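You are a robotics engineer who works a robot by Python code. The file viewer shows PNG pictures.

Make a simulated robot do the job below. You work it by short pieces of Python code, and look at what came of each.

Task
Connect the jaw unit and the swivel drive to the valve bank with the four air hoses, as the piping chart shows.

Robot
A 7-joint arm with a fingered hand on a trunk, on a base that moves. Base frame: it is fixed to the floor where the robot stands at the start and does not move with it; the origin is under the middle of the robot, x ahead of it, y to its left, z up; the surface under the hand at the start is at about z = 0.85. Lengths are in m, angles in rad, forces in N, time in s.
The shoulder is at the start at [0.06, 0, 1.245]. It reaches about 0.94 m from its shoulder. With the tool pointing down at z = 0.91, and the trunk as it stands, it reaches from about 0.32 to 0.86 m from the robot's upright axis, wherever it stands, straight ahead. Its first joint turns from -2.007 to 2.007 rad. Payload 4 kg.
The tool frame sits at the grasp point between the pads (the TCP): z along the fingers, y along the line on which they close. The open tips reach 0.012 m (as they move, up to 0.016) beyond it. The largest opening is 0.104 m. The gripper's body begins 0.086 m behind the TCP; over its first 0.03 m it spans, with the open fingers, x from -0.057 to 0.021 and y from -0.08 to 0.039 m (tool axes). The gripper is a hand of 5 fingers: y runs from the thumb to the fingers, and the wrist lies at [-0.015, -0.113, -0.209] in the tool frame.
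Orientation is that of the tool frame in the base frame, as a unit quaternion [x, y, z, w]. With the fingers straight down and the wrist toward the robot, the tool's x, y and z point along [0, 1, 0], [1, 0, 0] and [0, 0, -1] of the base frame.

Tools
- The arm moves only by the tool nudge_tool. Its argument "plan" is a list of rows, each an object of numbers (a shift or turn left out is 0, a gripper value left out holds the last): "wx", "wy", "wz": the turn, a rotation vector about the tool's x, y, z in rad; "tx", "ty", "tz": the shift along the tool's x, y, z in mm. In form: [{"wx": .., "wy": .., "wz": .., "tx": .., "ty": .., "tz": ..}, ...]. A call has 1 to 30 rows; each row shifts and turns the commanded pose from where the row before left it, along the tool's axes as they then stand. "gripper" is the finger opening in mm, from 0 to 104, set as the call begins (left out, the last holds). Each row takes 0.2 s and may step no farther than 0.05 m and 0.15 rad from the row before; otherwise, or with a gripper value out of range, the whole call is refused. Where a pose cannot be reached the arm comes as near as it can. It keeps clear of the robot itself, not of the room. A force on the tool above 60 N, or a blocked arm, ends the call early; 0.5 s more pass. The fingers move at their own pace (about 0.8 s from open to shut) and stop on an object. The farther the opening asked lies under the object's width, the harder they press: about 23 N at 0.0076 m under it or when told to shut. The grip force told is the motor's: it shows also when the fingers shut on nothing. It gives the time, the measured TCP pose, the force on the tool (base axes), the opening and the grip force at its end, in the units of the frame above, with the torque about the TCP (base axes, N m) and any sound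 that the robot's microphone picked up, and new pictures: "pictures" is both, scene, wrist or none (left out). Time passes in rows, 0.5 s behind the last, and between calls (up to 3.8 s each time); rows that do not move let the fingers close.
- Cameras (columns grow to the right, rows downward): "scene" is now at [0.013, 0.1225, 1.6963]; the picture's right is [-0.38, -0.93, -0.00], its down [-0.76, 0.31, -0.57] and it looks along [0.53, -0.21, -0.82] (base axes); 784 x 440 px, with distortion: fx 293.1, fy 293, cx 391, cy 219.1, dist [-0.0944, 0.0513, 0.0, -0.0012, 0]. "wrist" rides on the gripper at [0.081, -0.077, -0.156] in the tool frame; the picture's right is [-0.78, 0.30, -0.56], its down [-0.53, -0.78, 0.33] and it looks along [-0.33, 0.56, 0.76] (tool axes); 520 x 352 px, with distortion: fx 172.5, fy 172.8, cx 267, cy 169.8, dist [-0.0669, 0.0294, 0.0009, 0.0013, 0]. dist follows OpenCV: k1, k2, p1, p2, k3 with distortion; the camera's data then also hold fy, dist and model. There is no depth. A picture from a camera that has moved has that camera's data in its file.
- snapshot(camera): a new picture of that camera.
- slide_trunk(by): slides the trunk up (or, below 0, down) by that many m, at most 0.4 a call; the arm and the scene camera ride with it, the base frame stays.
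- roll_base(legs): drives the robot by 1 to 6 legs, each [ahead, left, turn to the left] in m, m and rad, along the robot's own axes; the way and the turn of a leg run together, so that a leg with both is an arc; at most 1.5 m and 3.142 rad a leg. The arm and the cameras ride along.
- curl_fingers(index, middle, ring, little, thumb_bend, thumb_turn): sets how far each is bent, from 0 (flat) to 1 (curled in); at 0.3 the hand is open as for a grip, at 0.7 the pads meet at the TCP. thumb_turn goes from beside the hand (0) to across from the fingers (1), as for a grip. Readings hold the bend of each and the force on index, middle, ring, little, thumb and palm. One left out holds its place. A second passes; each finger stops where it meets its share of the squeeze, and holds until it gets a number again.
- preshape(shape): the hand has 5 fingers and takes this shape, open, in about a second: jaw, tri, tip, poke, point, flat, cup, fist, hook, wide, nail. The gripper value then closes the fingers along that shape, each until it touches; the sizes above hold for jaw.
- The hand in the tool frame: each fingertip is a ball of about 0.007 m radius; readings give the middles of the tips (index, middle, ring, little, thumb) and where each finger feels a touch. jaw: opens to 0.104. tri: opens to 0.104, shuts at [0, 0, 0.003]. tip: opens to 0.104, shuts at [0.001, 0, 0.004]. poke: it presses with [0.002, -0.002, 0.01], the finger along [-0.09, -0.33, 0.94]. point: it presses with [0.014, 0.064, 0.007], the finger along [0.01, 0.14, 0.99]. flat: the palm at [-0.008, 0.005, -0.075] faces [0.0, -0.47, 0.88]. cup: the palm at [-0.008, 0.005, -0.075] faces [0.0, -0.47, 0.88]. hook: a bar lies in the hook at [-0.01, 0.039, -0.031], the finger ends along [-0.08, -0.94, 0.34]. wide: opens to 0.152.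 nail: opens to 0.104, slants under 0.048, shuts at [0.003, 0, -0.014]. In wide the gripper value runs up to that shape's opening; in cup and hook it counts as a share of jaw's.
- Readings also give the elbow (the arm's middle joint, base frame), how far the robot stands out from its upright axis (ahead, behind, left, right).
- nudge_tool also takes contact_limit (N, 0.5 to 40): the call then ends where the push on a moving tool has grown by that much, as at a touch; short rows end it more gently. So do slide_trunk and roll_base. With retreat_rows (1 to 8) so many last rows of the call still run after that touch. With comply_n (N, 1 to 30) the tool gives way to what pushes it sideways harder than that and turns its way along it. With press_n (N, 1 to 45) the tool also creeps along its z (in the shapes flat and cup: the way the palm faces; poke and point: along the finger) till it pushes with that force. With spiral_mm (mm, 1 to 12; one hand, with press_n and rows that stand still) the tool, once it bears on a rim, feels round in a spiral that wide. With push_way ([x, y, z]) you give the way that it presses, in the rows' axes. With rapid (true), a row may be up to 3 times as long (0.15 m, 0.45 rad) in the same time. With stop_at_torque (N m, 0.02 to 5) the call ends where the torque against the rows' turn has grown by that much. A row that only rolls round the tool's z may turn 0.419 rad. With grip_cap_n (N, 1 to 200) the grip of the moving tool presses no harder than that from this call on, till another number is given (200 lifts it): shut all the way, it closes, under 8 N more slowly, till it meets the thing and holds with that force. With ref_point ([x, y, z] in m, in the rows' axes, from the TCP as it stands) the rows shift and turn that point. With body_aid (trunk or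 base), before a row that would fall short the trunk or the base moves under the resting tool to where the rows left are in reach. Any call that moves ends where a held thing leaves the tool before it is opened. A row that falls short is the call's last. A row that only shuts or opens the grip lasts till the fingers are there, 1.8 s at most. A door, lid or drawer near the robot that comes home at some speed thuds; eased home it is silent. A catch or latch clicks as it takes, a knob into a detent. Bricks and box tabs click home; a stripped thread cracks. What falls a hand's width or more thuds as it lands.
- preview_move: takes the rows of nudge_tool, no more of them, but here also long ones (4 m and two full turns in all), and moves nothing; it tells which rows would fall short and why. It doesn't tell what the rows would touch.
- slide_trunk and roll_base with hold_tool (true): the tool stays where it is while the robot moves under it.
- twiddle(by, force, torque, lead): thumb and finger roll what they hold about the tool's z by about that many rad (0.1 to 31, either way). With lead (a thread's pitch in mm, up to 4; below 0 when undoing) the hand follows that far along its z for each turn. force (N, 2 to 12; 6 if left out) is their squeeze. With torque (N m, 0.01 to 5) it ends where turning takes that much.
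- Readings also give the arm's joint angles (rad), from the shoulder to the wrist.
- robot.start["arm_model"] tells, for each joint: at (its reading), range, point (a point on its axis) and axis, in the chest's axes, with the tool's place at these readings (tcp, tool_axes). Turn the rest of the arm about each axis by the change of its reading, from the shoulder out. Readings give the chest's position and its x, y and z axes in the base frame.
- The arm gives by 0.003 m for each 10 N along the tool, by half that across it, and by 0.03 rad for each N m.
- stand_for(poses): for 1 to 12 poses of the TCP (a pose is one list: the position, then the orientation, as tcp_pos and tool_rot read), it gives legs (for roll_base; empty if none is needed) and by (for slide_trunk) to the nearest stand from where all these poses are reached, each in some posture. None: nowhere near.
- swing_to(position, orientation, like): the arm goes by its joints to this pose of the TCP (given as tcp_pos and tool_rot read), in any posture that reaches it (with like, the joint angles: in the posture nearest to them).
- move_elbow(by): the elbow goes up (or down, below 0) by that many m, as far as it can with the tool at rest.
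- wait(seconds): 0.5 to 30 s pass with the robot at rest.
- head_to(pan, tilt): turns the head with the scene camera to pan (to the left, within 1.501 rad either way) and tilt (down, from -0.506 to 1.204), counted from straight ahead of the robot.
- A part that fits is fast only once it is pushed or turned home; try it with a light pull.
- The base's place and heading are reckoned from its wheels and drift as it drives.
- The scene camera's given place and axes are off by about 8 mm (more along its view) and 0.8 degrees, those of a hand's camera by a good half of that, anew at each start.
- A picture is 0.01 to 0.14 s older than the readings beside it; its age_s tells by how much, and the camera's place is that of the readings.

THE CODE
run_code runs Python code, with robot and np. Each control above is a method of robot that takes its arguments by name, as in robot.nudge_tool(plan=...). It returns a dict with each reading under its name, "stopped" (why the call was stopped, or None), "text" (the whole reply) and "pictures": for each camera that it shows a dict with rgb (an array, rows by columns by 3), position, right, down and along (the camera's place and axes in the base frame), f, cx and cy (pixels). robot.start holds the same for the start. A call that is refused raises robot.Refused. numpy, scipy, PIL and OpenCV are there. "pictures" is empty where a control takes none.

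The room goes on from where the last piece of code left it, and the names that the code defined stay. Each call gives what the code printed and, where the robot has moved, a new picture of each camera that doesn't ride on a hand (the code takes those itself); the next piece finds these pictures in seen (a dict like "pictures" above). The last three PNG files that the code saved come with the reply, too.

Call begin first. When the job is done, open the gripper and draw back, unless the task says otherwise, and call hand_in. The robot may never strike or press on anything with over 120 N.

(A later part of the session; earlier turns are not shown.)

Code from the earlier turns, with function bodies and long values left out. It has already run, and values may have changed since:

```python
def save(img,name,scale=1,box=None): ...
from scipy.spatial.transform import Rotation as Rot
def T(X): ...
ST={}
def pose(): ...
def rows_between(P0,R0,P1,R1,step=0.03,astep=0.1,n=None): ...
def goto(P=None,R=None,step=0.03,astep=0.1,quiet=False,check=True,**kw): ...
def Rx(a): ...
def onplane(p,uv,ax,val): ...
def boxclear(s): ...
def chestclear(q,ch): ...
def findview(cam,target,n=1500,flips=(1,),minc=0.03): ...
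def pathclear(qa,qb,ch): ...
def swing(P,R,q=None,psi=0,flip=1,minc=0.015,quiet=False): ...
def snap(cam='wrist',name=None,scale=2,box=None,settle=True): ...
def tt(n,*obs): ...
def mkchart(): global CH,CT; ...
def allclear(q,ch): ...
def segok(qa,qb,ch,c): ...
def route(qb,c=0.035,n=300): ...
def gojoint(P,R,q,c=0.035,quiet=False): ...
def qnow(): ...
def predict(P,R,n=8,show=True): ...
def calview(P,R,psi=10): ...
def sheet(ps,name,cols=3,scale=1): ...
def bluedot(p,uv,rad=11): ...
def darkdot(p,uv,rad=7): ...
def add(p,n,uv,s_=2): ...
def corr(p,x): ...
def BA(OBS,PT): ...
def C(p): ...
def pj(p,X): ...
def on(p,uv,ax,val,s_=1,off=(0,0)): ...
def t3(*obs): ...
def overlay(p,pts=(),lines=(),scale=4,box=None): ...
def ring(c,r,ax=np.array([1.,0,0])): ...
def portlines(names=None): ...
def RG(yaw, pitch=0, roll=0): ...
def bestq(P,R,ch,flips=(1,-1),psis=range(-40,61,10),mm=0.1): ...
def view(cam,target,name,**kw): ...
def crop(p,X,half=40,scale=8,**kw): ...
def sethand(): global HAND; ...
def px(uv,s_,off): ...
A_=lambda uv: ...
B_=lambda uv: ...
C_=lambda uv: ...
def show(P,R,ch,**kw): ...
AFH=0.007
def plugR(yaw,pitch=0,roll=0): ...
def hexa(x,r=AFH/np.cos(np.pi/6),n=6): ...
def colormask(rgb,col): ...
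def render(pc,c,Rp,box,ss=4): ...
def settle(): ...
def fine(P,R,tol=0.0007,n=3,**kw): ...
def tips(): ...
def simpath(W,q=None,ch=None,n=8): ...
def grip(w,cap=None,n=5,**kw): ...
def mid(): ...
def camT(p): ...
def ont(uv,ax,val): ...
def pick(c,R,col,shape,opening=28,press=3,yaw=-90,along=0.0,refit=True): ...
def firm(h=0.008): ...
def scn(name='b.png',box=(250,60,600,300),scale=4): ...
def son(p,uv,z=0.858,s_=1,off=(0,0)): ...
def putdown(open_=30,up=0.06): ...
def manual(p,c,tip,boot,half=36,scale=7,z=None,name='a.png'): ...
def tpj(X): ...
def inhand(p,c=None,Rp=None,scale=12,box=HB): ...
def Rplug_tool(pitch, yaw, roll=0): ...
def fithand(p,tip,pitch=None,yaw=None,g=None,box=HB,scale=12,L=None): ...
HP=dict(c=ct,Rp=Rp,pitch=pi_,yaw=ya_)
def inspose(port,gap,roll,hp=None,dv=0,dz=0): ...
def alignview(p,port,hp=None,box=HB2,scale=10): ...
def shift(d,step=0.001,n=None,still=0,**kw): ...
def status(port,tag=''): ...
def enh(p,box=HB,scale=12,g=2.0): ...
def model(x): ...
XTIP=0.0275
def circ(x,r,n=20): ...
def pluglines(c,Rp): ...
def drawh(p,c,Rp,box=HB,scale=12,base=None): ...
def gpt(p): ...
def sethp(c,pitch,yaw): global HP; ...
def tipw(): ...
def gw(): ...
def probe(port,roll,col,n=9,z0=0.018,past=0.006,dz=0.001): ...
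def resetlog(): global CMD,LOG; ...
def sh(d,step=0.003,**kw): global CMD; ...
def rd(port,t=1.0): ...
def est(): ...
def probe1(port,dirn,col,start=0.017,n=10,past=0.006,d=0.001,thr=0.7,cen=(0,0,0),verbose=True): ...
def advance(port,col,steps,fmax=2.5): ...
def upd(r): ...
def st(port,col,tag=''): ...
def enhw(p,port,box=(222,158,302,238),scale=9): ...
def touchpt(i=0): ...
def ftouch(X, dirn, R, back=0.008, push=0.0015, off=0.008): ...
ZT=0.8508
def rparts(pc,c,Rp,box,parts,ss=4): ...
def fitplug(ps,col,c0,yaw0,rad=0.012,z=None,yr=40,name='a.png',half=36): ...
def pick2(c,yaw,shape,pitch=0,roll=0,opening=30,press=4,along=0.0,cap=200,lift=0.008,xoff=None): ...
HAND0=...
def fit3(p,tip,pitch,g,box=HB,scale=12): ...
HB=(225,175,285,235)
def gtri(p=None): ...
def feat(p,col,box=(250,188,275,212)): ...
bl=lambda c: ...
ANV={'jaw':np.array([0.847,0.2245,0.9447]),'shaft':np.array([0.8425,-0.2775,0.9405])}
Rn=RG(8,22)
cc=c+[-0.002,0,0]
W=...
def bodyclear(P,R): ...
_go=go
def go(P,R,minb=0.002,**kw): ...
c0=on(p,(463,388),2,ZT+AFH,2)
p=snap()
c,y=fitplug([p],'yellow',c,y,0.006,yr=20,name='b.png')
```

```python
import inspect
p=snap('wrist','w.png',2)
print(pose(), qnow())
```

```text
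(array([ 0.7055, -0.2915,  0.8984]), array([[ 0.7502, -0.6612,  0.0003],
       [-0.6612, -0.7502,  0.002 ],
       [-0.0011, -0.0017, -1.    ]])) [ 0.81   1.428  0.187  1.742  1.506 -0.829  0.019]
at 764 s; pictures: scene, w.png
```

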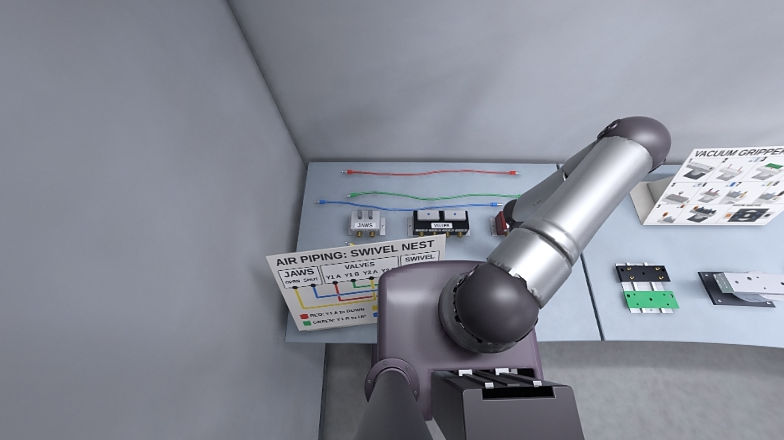

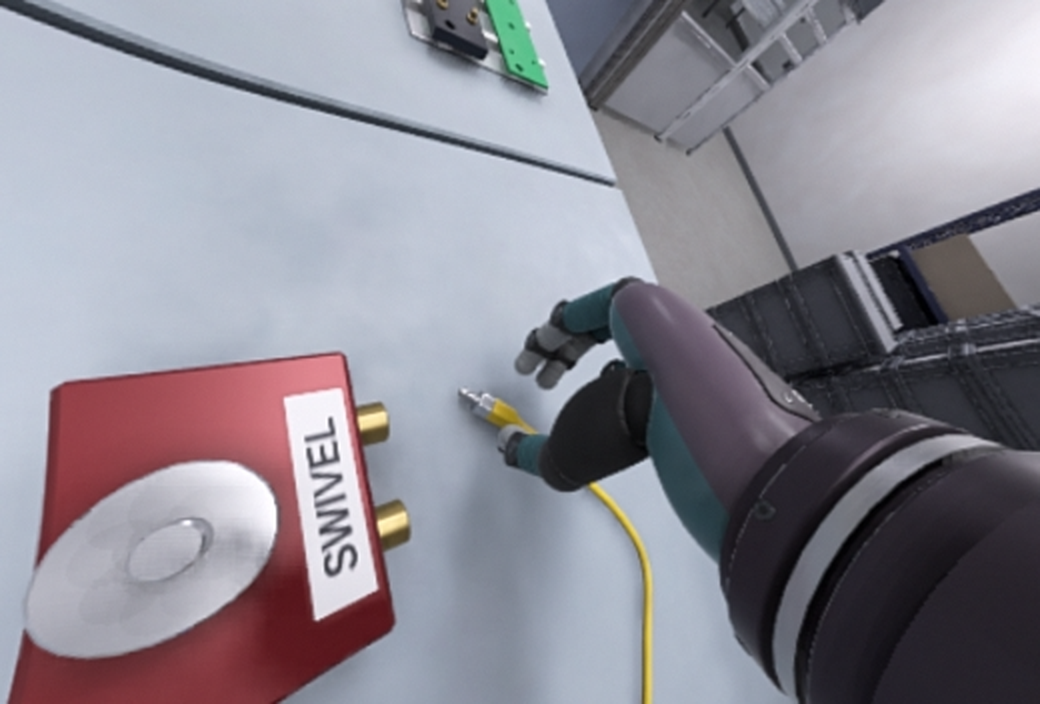

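```python
print(c,y)
pa,pb=pick2(c,-41,'tri',along=-0.0065)
sheet([enh(pa),enh(pb)],'a.png',2)
```

```text
[ 0.7052 -0.2949  0.8578] -37.07240784115522
down [[0.0091, 0.0221, 0.0039], [-0.0087, 0.022, 0.0039]] [0.0002, -0.0227, 0.0033] [None, None, None, None, [0.0032, -0.025, 0.0118]]
shut 0.0103 5.1 [5.2, 5.3, 0.0, 0.0, 11.0, 0.0] [[0.0088, 0.0076, 0.0055], [-0.0086, 0.0061, 0.0059], None, None, [0.0, -0.0093, 0.0048]]
lift 0.0136 4.5 [1.6, 2.0, 0.0, 0.0, 3.3, 0.1] [[0.0093, 0.0065, 0.0065], [-0.0078, 0.0059, 0.0057], None, None, [0.0006, -0.0091, 0.0054]] [[0.0086, 0.0112, 0.0033], [-0.0083, 0.0106, 0.0048]] [-0.0007, -0.014, 0.0023]
at 775 s; pictures: scene, a.png
```

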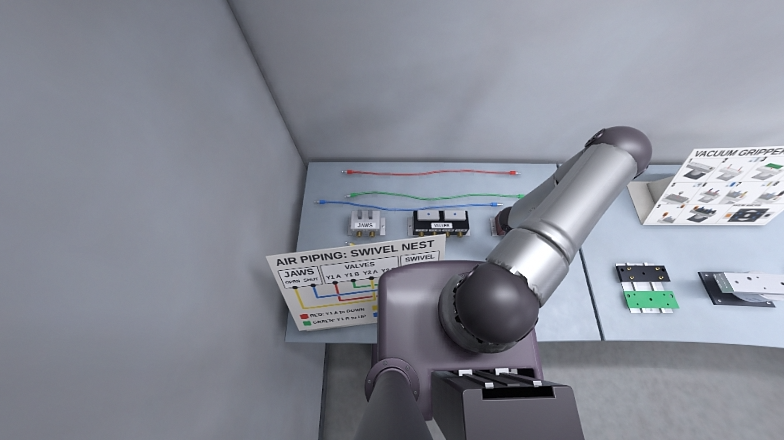

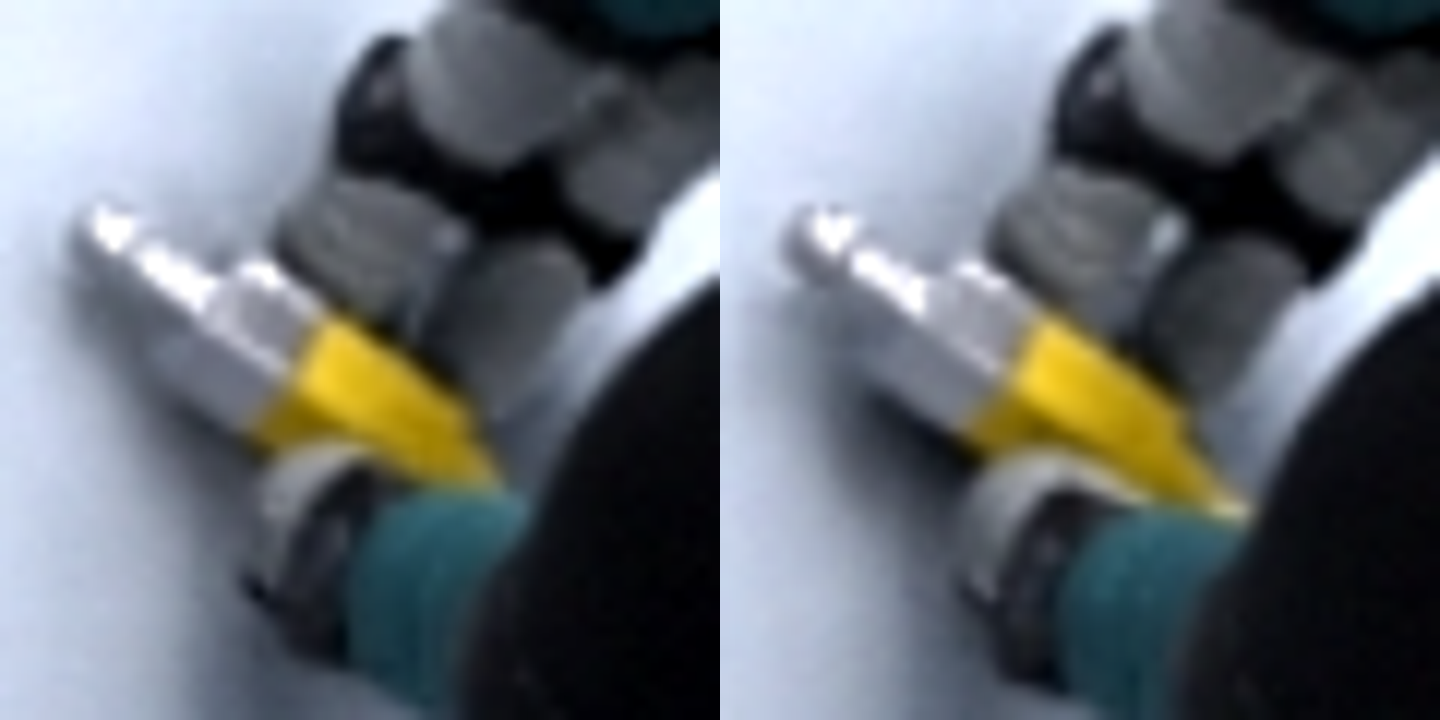

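```python
g=gtri(); print(g)
cc,yy=fit3(pb,(820-720,238),0,g,box=HB,scale=12); sethp(cc,0,yy); print(cc)
save(drawh(pb,HP['c'],HP['Rp']),'a.png')
P0,R0=pose()
for yaw in (-41,-20,0):
    R=RG(yaw,0,0); Pa=np.array(ANV['shaft'])+[0,0,0.007]-R@g
    print(yaw); simpath([(P0+[0,0,0.11],R0),(Pa+[0,0,0.02],R),(Pa,R)])
```

```text
[ 0.0007 -0.0015  0.0057]
pitch 0.0 yaw -15.4 ahead 0.0069 tip [ 0.0339 -0.0106  0.0057]
[ 0.0074 -0.0033  0.0057]
-41
[ 0.7001 -0.2906  0.9786] clear 0.184 chest 0.084 margin 0.72 |q6|min 0.82 [ 0.83  1.2   0.21  1.93  1.56 -0.84 -0.04] psi 13 (23, 24)
[ 0.841  -0.2782  0.9733] clear 0.150 chest 0.121 margin 0.77 |q6|min 0.86 [ 0.71  1.31  0.37  1.53  1.85 -1.06 -0.32] psi 23 (2, 24)
[ 0.841  -0.2782  0.9533] clear 0.150 chest 0.112 margin 0.95 |q6|min 1.04 [ 0.7   1.36  0.36  1.49  1.83 -1.04 -0.31] psi 23 (2, 24)
-20
[ 0.7001 -0.2906  0.9786] clear 0.184 chest 0.084 margin 0.72 |q6|min 0.82 [ 0.83  1.2   0.21  1.93  1.56 -0.84 -0.04] psi 13 (23, 24)
[ 0.8414 -0.2786  0.9733] clear 0.159 chest 0.130 margin 0.75 |q6|min 0.85 [ 0.68  1.26  0.3   1.68  1.57 -0.9  -0.35] psi 18 (21, 24)
[ 0.8414 -0.2786  0.9533] clear 0.159 chest 0.123 margin 0.98 |q6|min 0.89 [ 0.67  1.31  0.28  1.64  1.55 -0.89 -0.33] psi 18 (20, 24)
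0
[ 0.7001 -0.2906  0.9786] clear 0.184 chest 0.084 margin 0.72 |q6|min 0.82 [ 0.83  1.2   0.21  1.93  1.56 -0.84 -0.04] psi 13 (23, 24)
[ 0.8418 -0.279   0.9733] clear 0.178 chest 0.127 margin 0.74 |q6|min 0.76 [ 0.66  1.22  0.21  1.79  1.23 -0.76 -0.32] psi 13 (23, 24)
[ 0.8418 -0.279   0.9533] clear 0.180 chest 0.130 margin 0.86 |q6|min 0.76 [ 0.65  1.28  0.2   1.76  1.2  -0.77 -0.29] psi 13 (23, 24)
at 775 s; pictures: a.png
```

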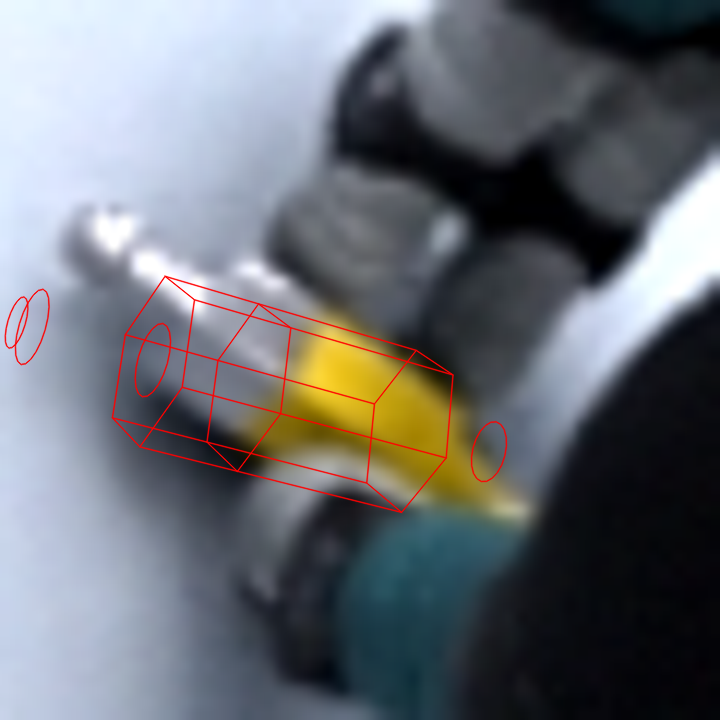

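```python
print(px((100,238),12,HB[:2]), tpj(np.array([0.0339,-0.0106,0.0057])), HB, XTIP)
print(tpj(np.array([0.032,-0.002,0.006])))
```

```text
[232.875 194.375] [[232.8861 194.3403]] (225, 175, 285, 235) 0.0275
[[237.4722 188.551 ]]
at 775 s; pictures: none, as the robot has not moved
```

```python
HB=(232,168,292,228)
cc,yy=fit3(pb,(100,238),0,g); sethp(cc,0,yy); print(cc)
im0=drawh(pb,HP['c'],HP['Rp'])
P0,R0=pose()
go(P0+[0,0,0.11],R0,step=0.008)
R=RG(-20,0,0); Pa=np.array(ANV['shaft'])+[0,0,0.007]-R@(g+[0.001,0,0])
go(Pa+[0,0,0.02],R,step=0.008,astep=0.04)
p=snap('wrist','w.png',2)
print(ST['r']['touch'],ST['r']['finger forces'])
sheet([im0,drawh(p,HP['c'],HP['Rp'])],'a.png',2)
```

```text
pitch 0.0 yaw 3.9 ahead 0.0021 tip [0.0302 0.0006 0.0057]
[ 0.0027 -0.0013  0.0057]
t 777.1 P [ 0.7007 -0.2907  0.9302] x [ 0.76 -0.65  0.  ] z [ 0. -0. -1.] F [-0.8  0.5 -0.2] w 0.0014 g 0.1 stop stopped in row 10: the held thing left the tool; the commanded pose is now the measured one
   q [0.808, 1.335, 0.182, 1.834, 1.506, -0.822, 0.031] elbow [ 0.727 -0.244  1.485] ff [0.0, 0.0, 0.0, 0.1, 0.0, 0.0] {"joints allow a turn about the tool's z of": [4.538, -6.283], 'stopped in row 10': 'the held thing left the tool; the commanded pose is now the measured one'}
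P [ 0.7007 -0.2907  0.9302] err 0.0484 0.000 q [ 0.81  1.34  0.18  1.83  1.51 -0.82  0.03] psi 13 clr 0.188 F [-0.8  0.5 -0.2] g 0.1 0.0014 stopped in row 10: the held thing left the tool; the commanded pose is now the measured one ['stopped in row 10']
P [ 0.8398 -0.2764  0.9738] err 0.0020 0.003 q [ 0.66  1.25  0.28  1.69  1.58 -0.89 -0.34] psi 17 clr 0.162 F [ 0.8  0.9 -0.6] g 22.9 0.0003  []
Traceback (most recent call last):
  File "code104", line 9, in <module>
    print(ST['r']['touch'],ST['r']['finger forces'])
          ~~~~~~~^^^^^^^^^
KeyError: 'touch'
at 782 s; pictures: scene, w.png
```

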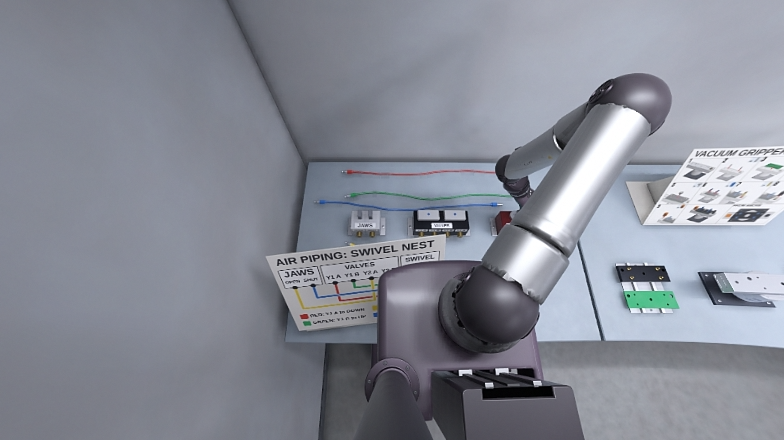

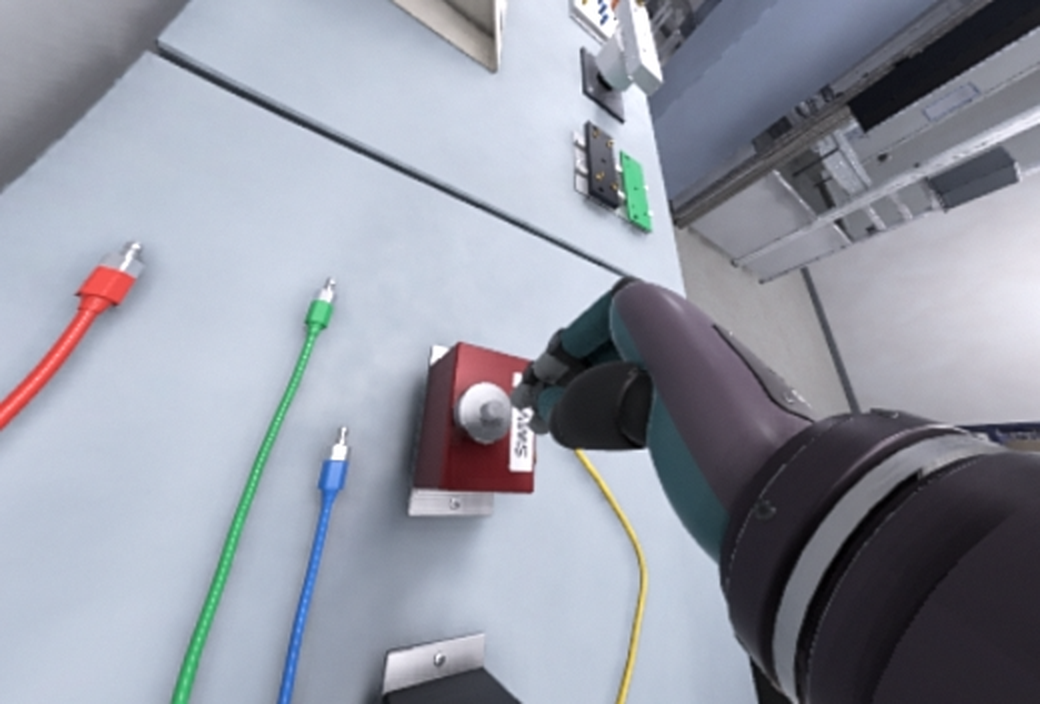

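```python
upd(robot.preshape(shape='jaw')); upd(robot.preshape(shape='tri')); grip(30); sethand()
go(np.array([0.70,-0.2915,0.98]),RG(-41,0,0)); go(np.array([0.70,-0.2915,0.915]),RG(-41,0,0))
p=snap('wrist','w.png',2)
c,y=fitplug([p],'yellow',(0.70,-0.293),-40,rad=0.024)
```

```text
P [ 0.6999 -0.2903  0.9804] err 0.0012 0.005 q [ 0.83  1.18  0.21  1.94  1.57 -0.84 -0.04] psi 13 clr 0.183 F [ 0.8 -0.5  0.5] g 0.1 0.0286  []
P [ 0.7007 -0.2942  0.9128] err 0.0036 0.005 q [ 0.8   1.38  0.17  1.79  1.5  -0.81  0.03] psi 12 clr 0.194 F [-0.1 -0.1  1. ] g 0.1 0.0286  []
yellow fit [ 0.7262 -0.2907  0.8578] yaw -46.7 cost -228
at 791 s; pictures: scene, w.png, a.png
```

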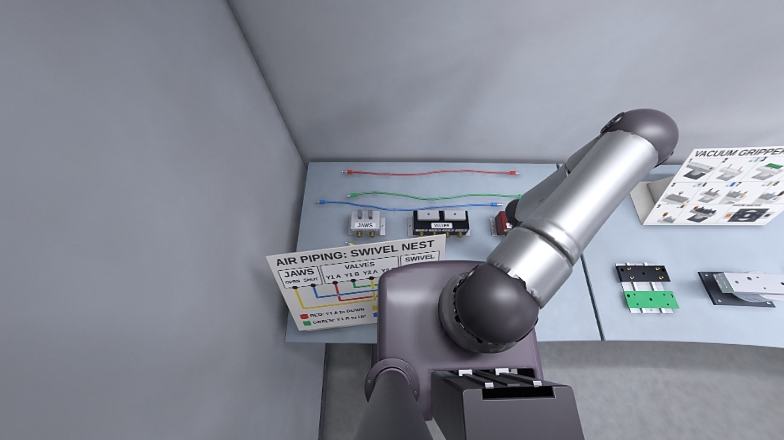

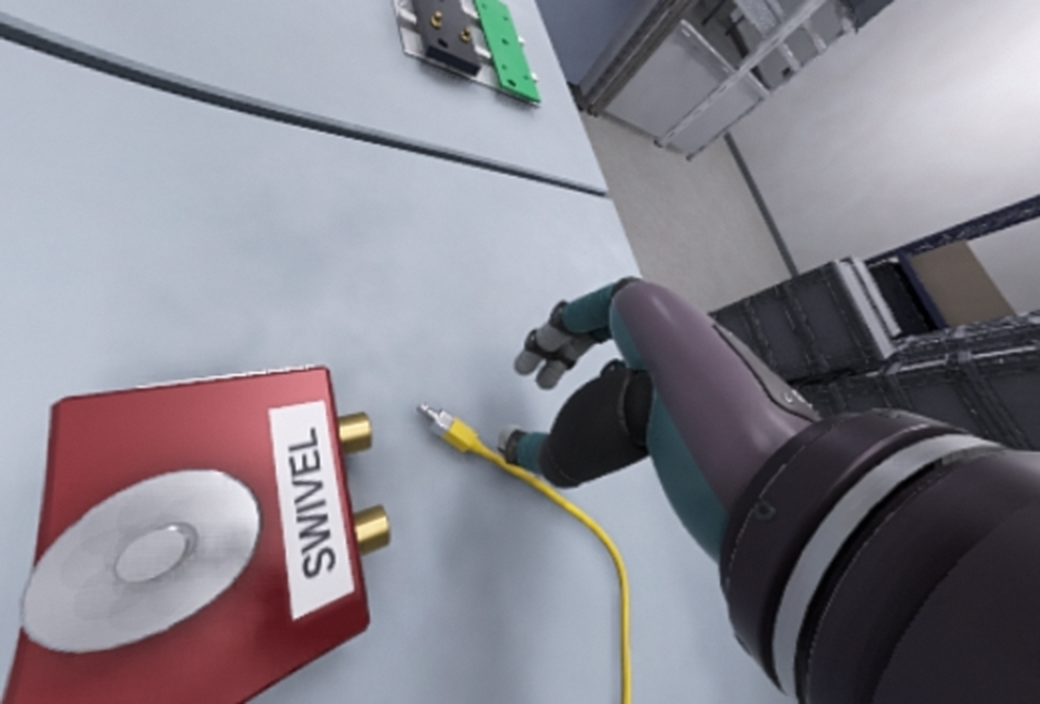

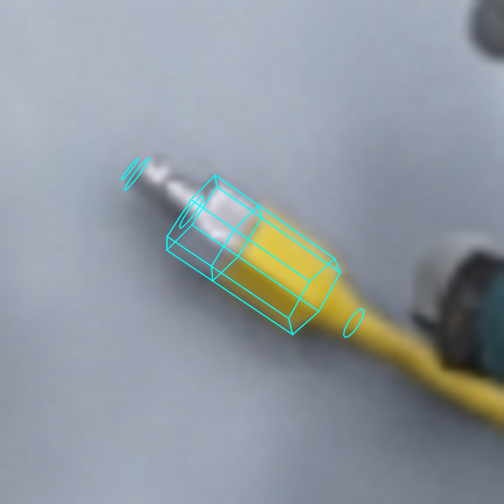

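```python
c,y=manual(p,c,(150,168),(350,318))
R=RG(y,0,1.5); print(bodyclear(c+[0,0,0.003]+plugR(y)@[-0.004,0,0],R))
def rep(tag=''):
    r=ST['r']; t=r.get('touch') or [None]*5
    f=lambda a:None if a is None else (np.array(a)*1000).round(1).tolist()
    print(tag,'t%.0f'%r['t'],'w',r['gripper_width'],'g',r['grasp_force'],'ff',r['finger forces'],'F',T(r.get('mean force',r['ft_force'])).round(1),'\n    touch',[f(t[i]) for i in (0,1,4)],'tips',[f(r['fingertips'][i]) for i in (0,1,4)])
```

```text
len 0.0471 [ 0.7256 -0.292   0.8578] yaw -49.0
0.04377513472955338
at 791 s; pictures: a.png
```

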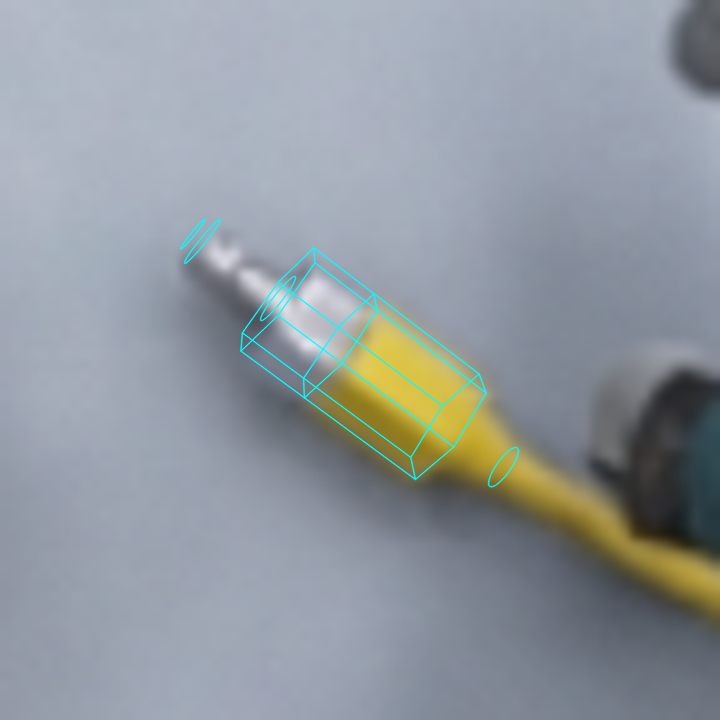

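```python
c=np.array([0.7252,-0.2912,0.8578]); y=-47
def down3(c,yaw,shape='tri',pitch=0,roll=1.5,opening=26,along=-0.004):
    R=RG(yaw,pitch,roll)
    if ST['r']['shape']!=shape: upd(robot.preshape(shape=shape))
    grip(opening); sethand(); f=np.array(ST['r']['fingertips']); m=(f[0]+f[4])/2
    if shape in('tri','jaw'): m[0]=f[4][0]
    Pg=c+plugR(yaw)@[along,0,0]-R@m
    goto(Pg+[0,0,0.024],R,step=0.012,astep=0.06,quiet=True); settle(); goto(Pg+[0,0,0.012],R,quiet=True)
    r=upd(robot.nudge_tool(plan=rows_between(*pose(),Pg+[0,0,-0.006],R,0.002),contact_limit=3))
down3(c,y)
upd(robot.nudge_tool(plan=[{}]*4,press_n=4)); rep('p4'); print(pose()[0])
upd(robot.nudge_tool(plan=[{}]*5,press_n=12)); rep('p12'); print(pose()[0])
pa=snap(settle=False)
grip(0,cap=200,n=6,press_n=12); rep('shut'); print(pose()[0])
pb=snap(settle=False)
sheet([enh(pa),enh(pb)],'a.png',2)
```

```text
p4 t797 w 0.0267 g 0.1 ff [5.0, 0.0, 0.1, 0.0, 0.0, 0.0] F [-0.5 -0.2  3.5] 
    touch [[10.7, 20.7, 11.6], None, None] tips [[8.7, 20.0, 4.4], [-9.0, 19.9, 3.8], [-0.1, -21.4, 3.1]]
[ 0.7201 -0.292   0.862 ]
p12 t799 w 0.0267 g 0.1 ff [8.7, 4.2, 0.0, 0.1, 0.0, 0.0] F [-1.7 -0.1 10.6] 
    touch [[8.4, 20.1, 12.1], [-13.7, 18.0, 12.2], None] tips [[8.1, 18.8, 4.3], [-9.0, 19.9, 3.8], [-0.1, -21.4, 3.1]]
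[ 0.7203 -0.2912  0.8619]
shut t801 w 0.0099 g 12.4 ff [10.6, 8.5, 0.0, 0.0, 13.8, 0.1] F [-2.1 -1.5 11.3] 
    touch [[8.3, 7.6, 7.2], [-8.6, 6.5, 5.0], [0.7, -10.0, 5.5]] tips [[8.7, 10.0, 3.7], [-9.4, 9.5, 3.8], [0.3, -13.8, 3.5]]
[ 0.7199 -0.2917  0.8618]
at 801 s; pictures: scene, a.png
```

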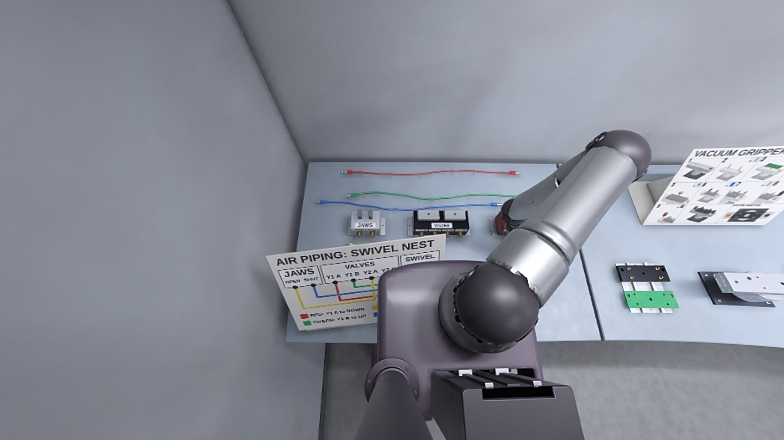

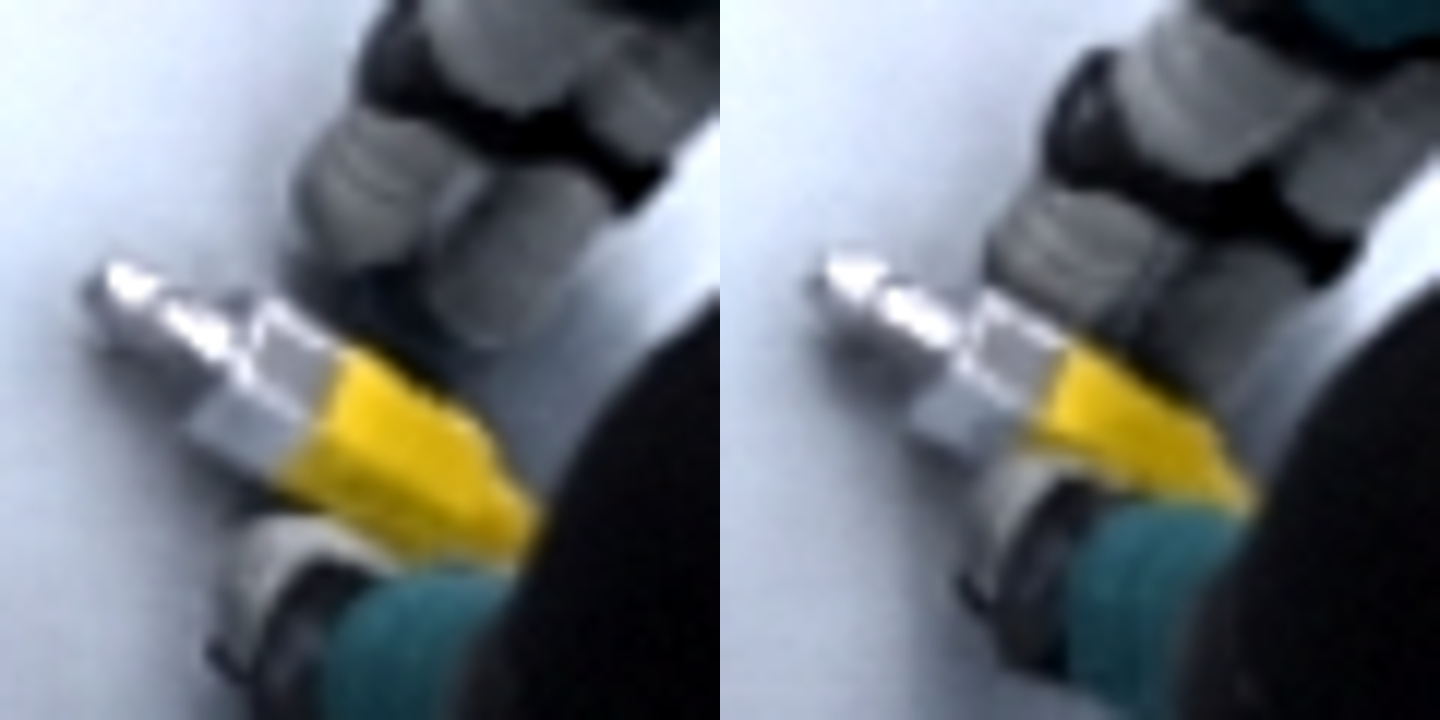

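```python
grip(0,cap=200,n=5,press_n=12); rep('shut2')
shift([0,0,0.007],step=0.0035); rep('lift'); 
upd(robot.wait(seconds=1)); rep('w1')
upd(robot.wait(seconds=2)); rep('w3'); print(pose()[0])
pc=snap(settle=False)
sheet([enh(pb),enh(pc)],'a.png',2)
```

```text
shut2 t802 w 0.0105 g 13.1 ff [10.6, 8.2, 0.1, 0.1, 13.7, 0.1] F [-1.6 -1.3 12.3] 
    touch [[8.5, 8.3, 7.0], [-9.3, 5.8, 4.3], [0.3, -10.0, 5.2]] tips [[8.7, 10.0, 3.7], [-7.7, 10.4, 3.8], [0.3, -13.8, 3.5]]
lift t803 w 0.0097 g 12.9 ff [5.1, 5.1, 0.0, 0.0, 10.2, 0.0] F [-0.6  0.4  0.1] 
    touch [[9.1, 5.7, 6.3], [-7.9, 5.6, 6.4], [-0.3, -10.1, 5.4]] tips [[8.7, 10.0, 3.7], [-7.7, 10.4, 3.8], [0.7, -14.1, 2.5]]
w1 t804 w 0.0097 g 12.6 ff [5.1, 5.1, 0.0, 0.0, 10.2, 0.0] F [ 0.  -0.  -0.1] 
    touch [[9.5, 5.2, 5.8], [-8.6, 4.8, 6.4], [0.2, -9.8, 5.1]] tips [[8.7, 10.0, 3.7], [-7.7, 10.4, 3.8], [0.7, -14.1, 2.5]]
w3 t806 w 0.0097 g 4.8 ff [4.4, 4.9, 0.1, 0.1, 9.3, 0.1] F [ 0.1  0.  -0.3] 
    touch [[8.0, 7.0, 6.4], [-9.0, 4.4, 5.7], [-0.4, -9.5, 4.3]] tips [[8.4, 10.9, 3.8], [-9.4, 10.0, 3.8], [0.7, -14.1, 2.5]]
[ 0.7206 -0.2898  0.8637]
at 806 s; pictures: scene, a.png
```

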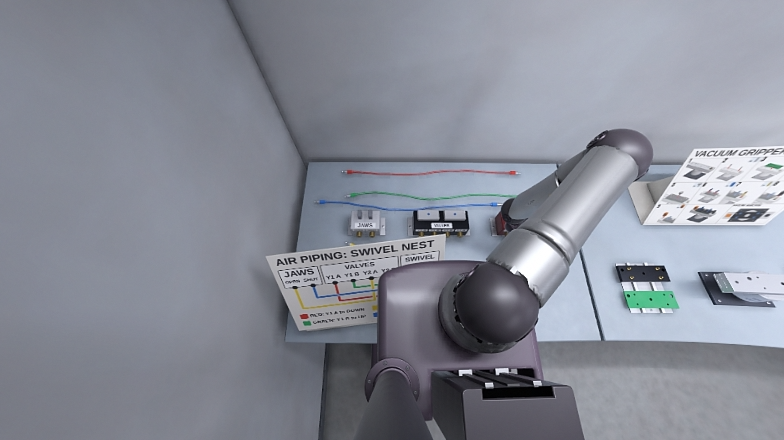

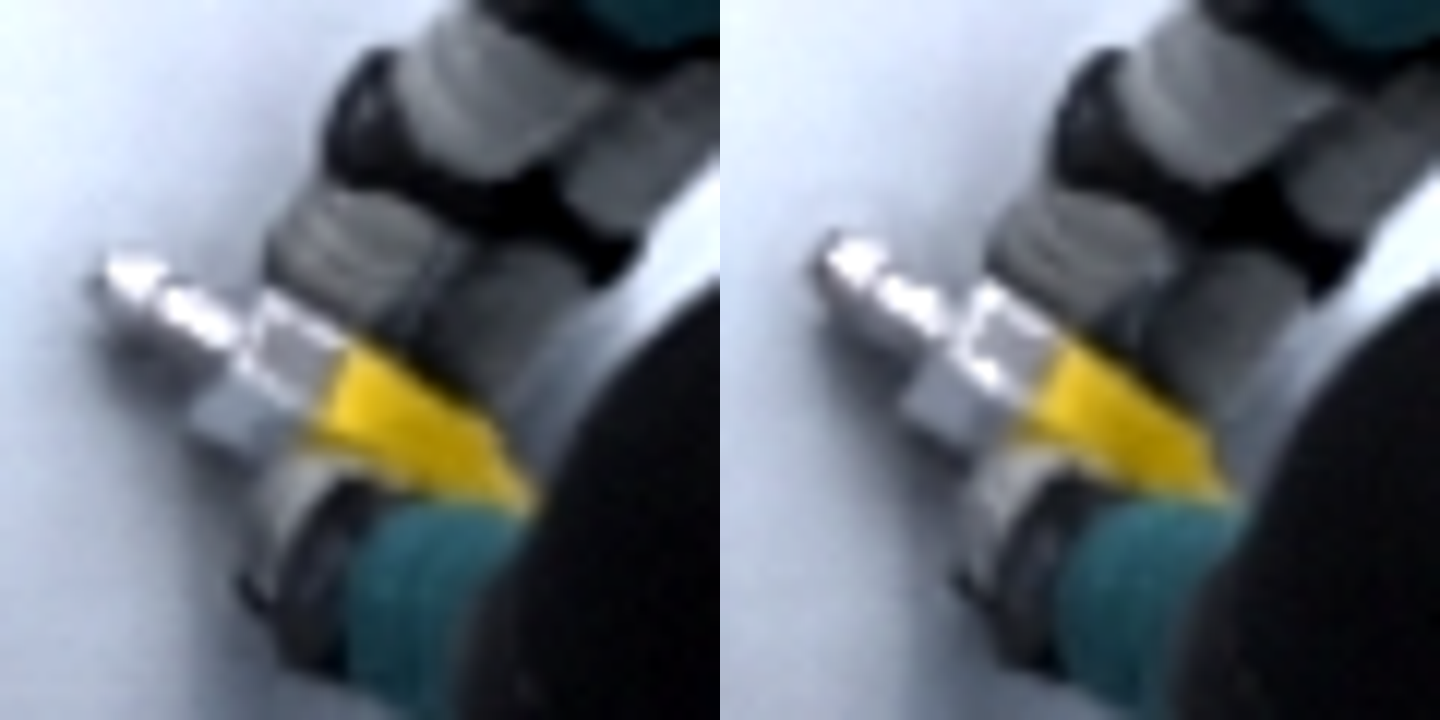

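```python
out=[pc]
for k in range(3):
    upd(robot.wait(seconds=3)); rep('w'); out.append(snap(settle=False))
sheet([enh(p,scale=8) for p in out],'a.png',4)
```

```text
w t809 w 0.0115 g 4.9 ff [1.8, 2.9, 0.0, 0.0, 4.4, 0.0] F [-0.  -0.1 -0.2] 
    touch [[8.7, 6.0, 5.9], [-8.5, 5.1, 6.3], [-0.1, -9.4, 5.2]] tips [[10.1, 11.0, 3.4], [-9.4, 10.0, 3.8], [0.0, -15.8, 3.3]]
w t812 w 0.0115 g 4.6 ff [1.8, 2.8, 0.0, 0.1, 4.4, 0.0] F [ 0.1 -0.1 -0.3] 
    touch [[10.0, 6.0, 6.2], [-9.7, 5.0, 5.7], [-0.1, -10.4, 5.2]] tips [[10.1, 11.0, 3.4], [-9.4, 10.0, 3.8], [0.0, -15.8, 3.3]]
w t815 w 0.0115 g 5.2 ff [1.9, 2.7, 0.0, 0.1, 4.4, 0.1] F [ 0.1 -0.  -0.1] 
    touch [[8.5, 6.0, 5.7], [-9.0, 4.5, 6.0], [0.2, -9.8, 5.3]] tips [[10.1, 11.0, 3.4], [-9.4, 10.0, 3.8], [0.0, -15.8, 3.3]]
at 815 s; pictures: scene, a.png
```

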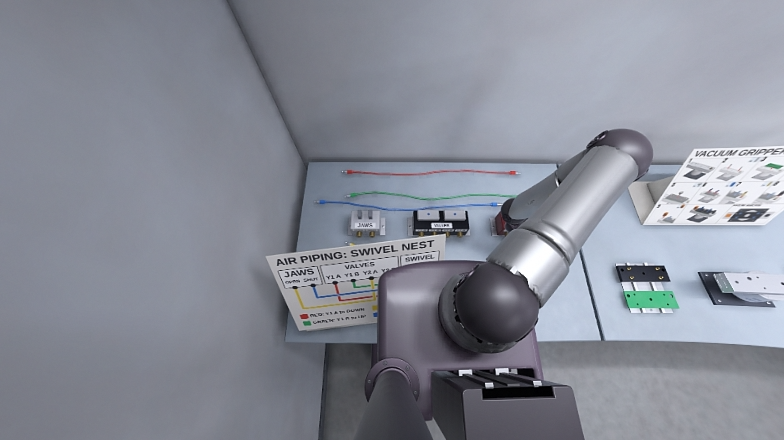

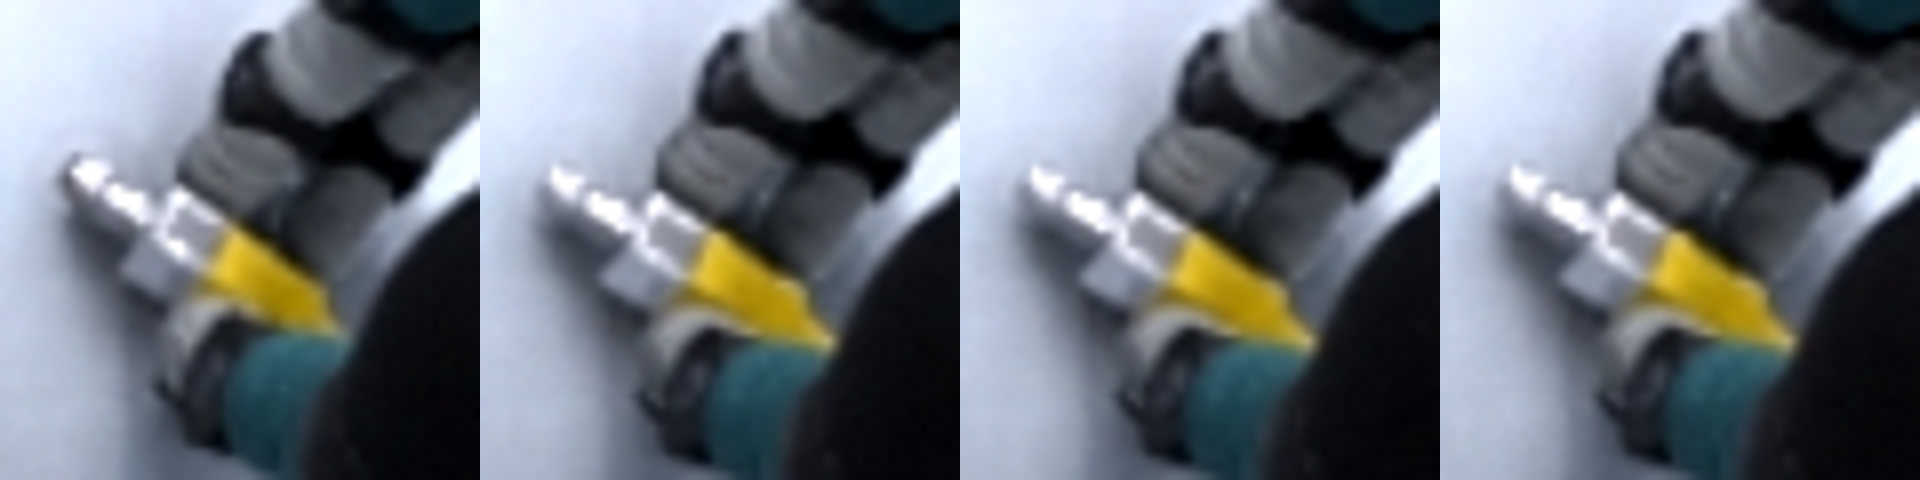

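```python
out=[]
for k in range(5):
    r=shift([0,0,0.01],step=0.0025,grip_cap_n=5); upd(robot.wait(seconds=0.5)); rep('z%.3f'%pose()[0][2]); out.append(snap(settle=False))
    if r['stopped'] or ST['r']['gripper_width']<0.006: print(r['stopped']); break
    t=ST['r']['touch']
    if t[0] is None or t[1] is None or (t[0][2]+t[1][2]+t[4][2])/3>0.007: break
sheet([enh(p,scale=6) for p in out],'a.png',len(out))
```

```text
z0.875 t817 w 0.0116 g 5.2 ff [1.9, 2.4, 0.1, 0.0, 4.1, 0.0] F [ 0.4 -0.1  0.1] 
    touch [[8.7, 5.5, 6.8], [-8.9, 4.6, 5.7], [0.3, -10.1, 5.7]] tips [[10.1, 11.0, 3.4], [-8.1, 10.3, 3.6], [0.0, -15.8, 3.3]]
z0.885 t819 w 0.0116 g 5.4 ff [1.8, 2.4, 0.0, 0.1, 4.1, 0.0] F [ 0.1 -0.4 -0. ] 
    touch [[9.0, 5.5, 6.0], [-7.6, 4.6, 5.7], [0.4, -9.3, 5.6]] tips [[10.1, 11.0, 3.4], [-8.1, 10.3, 3.6], [0.0, -15.8, 3.3]]
z0.894 t820 w 0.0116 g 4.6 ff [1.9, 2.3, 0.1, 0.0, 4.0, 0.0] F [ 0.3 -0.1 -0.4] 
    touch [[9.2, 5.6, 6.3], [-8.1, 5.4, 5.9], [-0.6, -9.9, 4.8]] tips [[10.1, 11.0, 3.4], [-8.1, 10.3, 3.6], [0.0, -15.8, 3.3]]
z0.904 t822 w 0.0116 g 5.1 ff [1.8, 2.3, 0.0, 0.0, 4.0, 0.0] F [ 0.1  0.  -0.2] 
    touch [[9.1, 6.7, 5.3], [-8.1, 4.8, 6.2], [0.1, -10.4, 5.2]] tips [[10.1, 11.0, 3.4], [-8.1, 10.3, 3.6], [0.0, -15.8, 3.3]]
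z0.915 t824 w 0.0116 g 4.2 ff [2.0, 2.2, 0.0, 0.1, 4.0, 0.0] F [-0.5 -0.1 -0.4] 
    touch [[9.0, 6.0, 5.8], [-8.8, 5.7, 5.6], [0.9, -10.4, 5.8]] tips [[10.1, 11.0, 3.4], [-8.1, 10.3, 3.6], [0.0, -15.8, 3.3]]
at 824 s; pictures: scene, a.png
```

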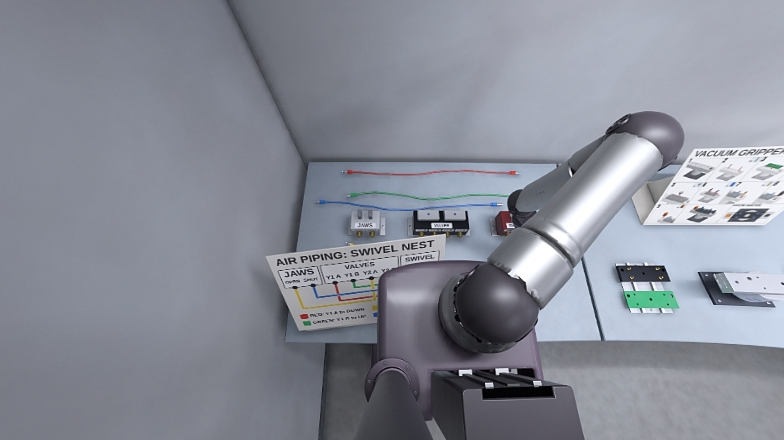

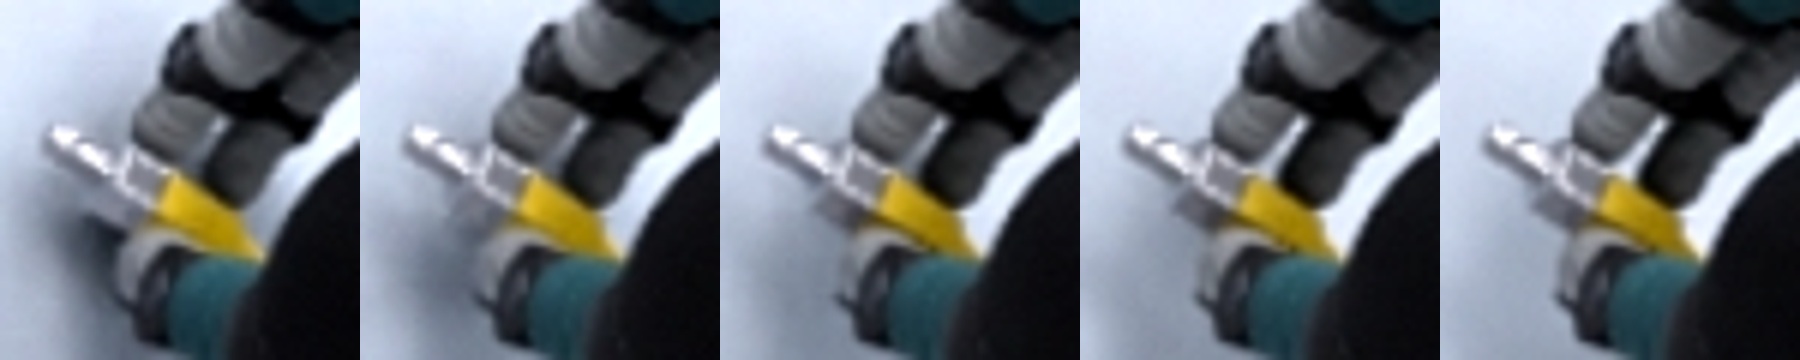

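```python
g=np.array([0.0005,-0.0022,0.0056])
P0,R0=pose()
r=go(np.array([P0[0],P0[1],0.962]),R0,step=0.0025); rep()
R=RG(-35,0,0); Pa=np.array(ANV['shaft'])+[0,0,0.007]-R@g
if not r['stopped']:
    r=go(Pa+[0,0,0.009],R,step=0.003,astep=0.02); 
    p=snap('wrist','w.png',2); rep()
    save(overlay(p,lines=[ring(np.array(ANV['shaft']),0.005,np.array([0,0,1.]))],scale=10,box=(222,158,302,238)),'a.png')
```

```text
P [ 0.7221 -0.2896  0.9617] err 0.0012 0.000 q [ 0.84  1.24  0.26  1.82  1.69 -0.86 -0.08] psi 16 clr 0.205 F [-1.6  0.4 -0.8] g 4.8 0.0114  []
 t828 w 0.0114 g 4.8 ff [2.0, 1.8, 0.1, 0.0, 3.7, 0.1] F [-1.6  0.4 -0.8] 
    touch [[9.6, 5.3, 5.4], [-8.6, 4.7, 6.1], [0.3, -10.4, 7.0]] tips [[10.1, 11.0, 3.4], [-8.1, 10.3, 3.6], [-0.4, -15.0, 2.6]]
P [ 0.8409 -0.2787  0.9646] err 0.0025 0.004 q [ 0.69  1.31  0.34  1.56  1.77 -1.01 -0.32] psi 21 clr 0.152 F [-0.3  0.1  0.5] g 3.2 0.0055  []
 t837 w 0.0052 g 3.1 ff [0.1, 0.1, 0.0, 0.0, 0.3, 0.0] F [0.2 0.1 0.3] 
    touch [None, None, None] tips [[8.2, 6.5, 3.7], [-9.5, 5.5, 2.9], [0.7, -8.1, 1.5]]
at 837 s; pictures: scene, w.png, a.png
```

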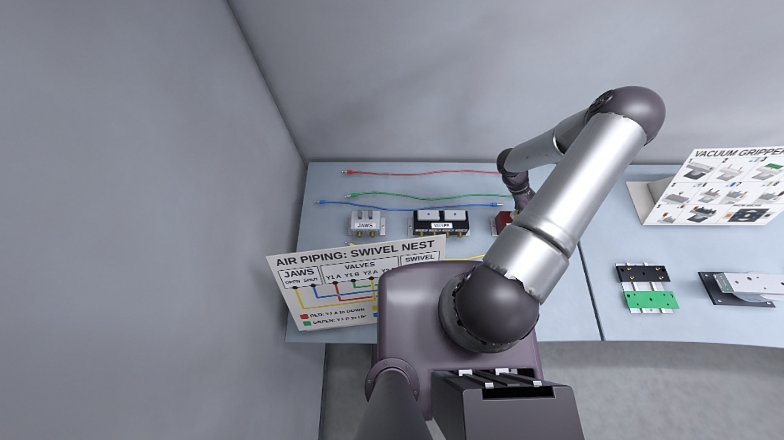

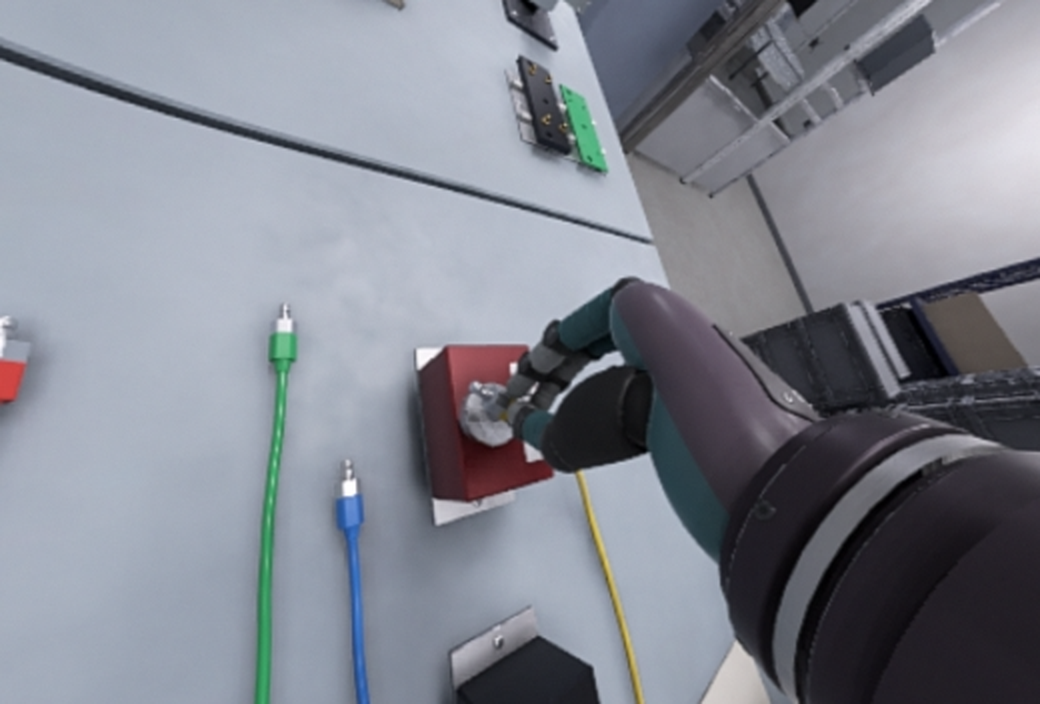

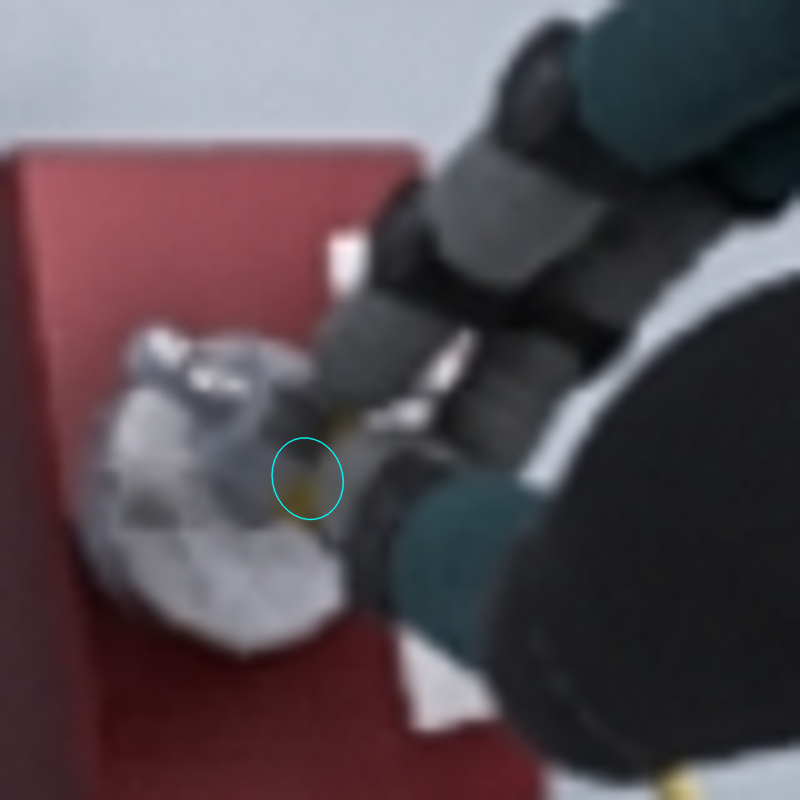

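```python
p=snap('wrist','w.png',2); rep()
save(overlay(p,lines=[ring(np.array(ANV['shaft']),0.005,np.array([0,0,1.]))],scale=10,box=(222,158,302,238)),'a.png')
```

```text
t838 w 0.0025 g 2.9 ff [0.2, 0.1, 0.0, 0.1, 0.5, 0.0] F [ 0.3 -0.  -0. ] 
    touch [None, None, [1.6, -7.3, 9.2]] tips [[7.8, 5.1, 4.2], [-9.3, 5.6, 3.0], [0.7, -8.1, 1.5]]
at 838 s; pictures: scene, w.png, a.png
```

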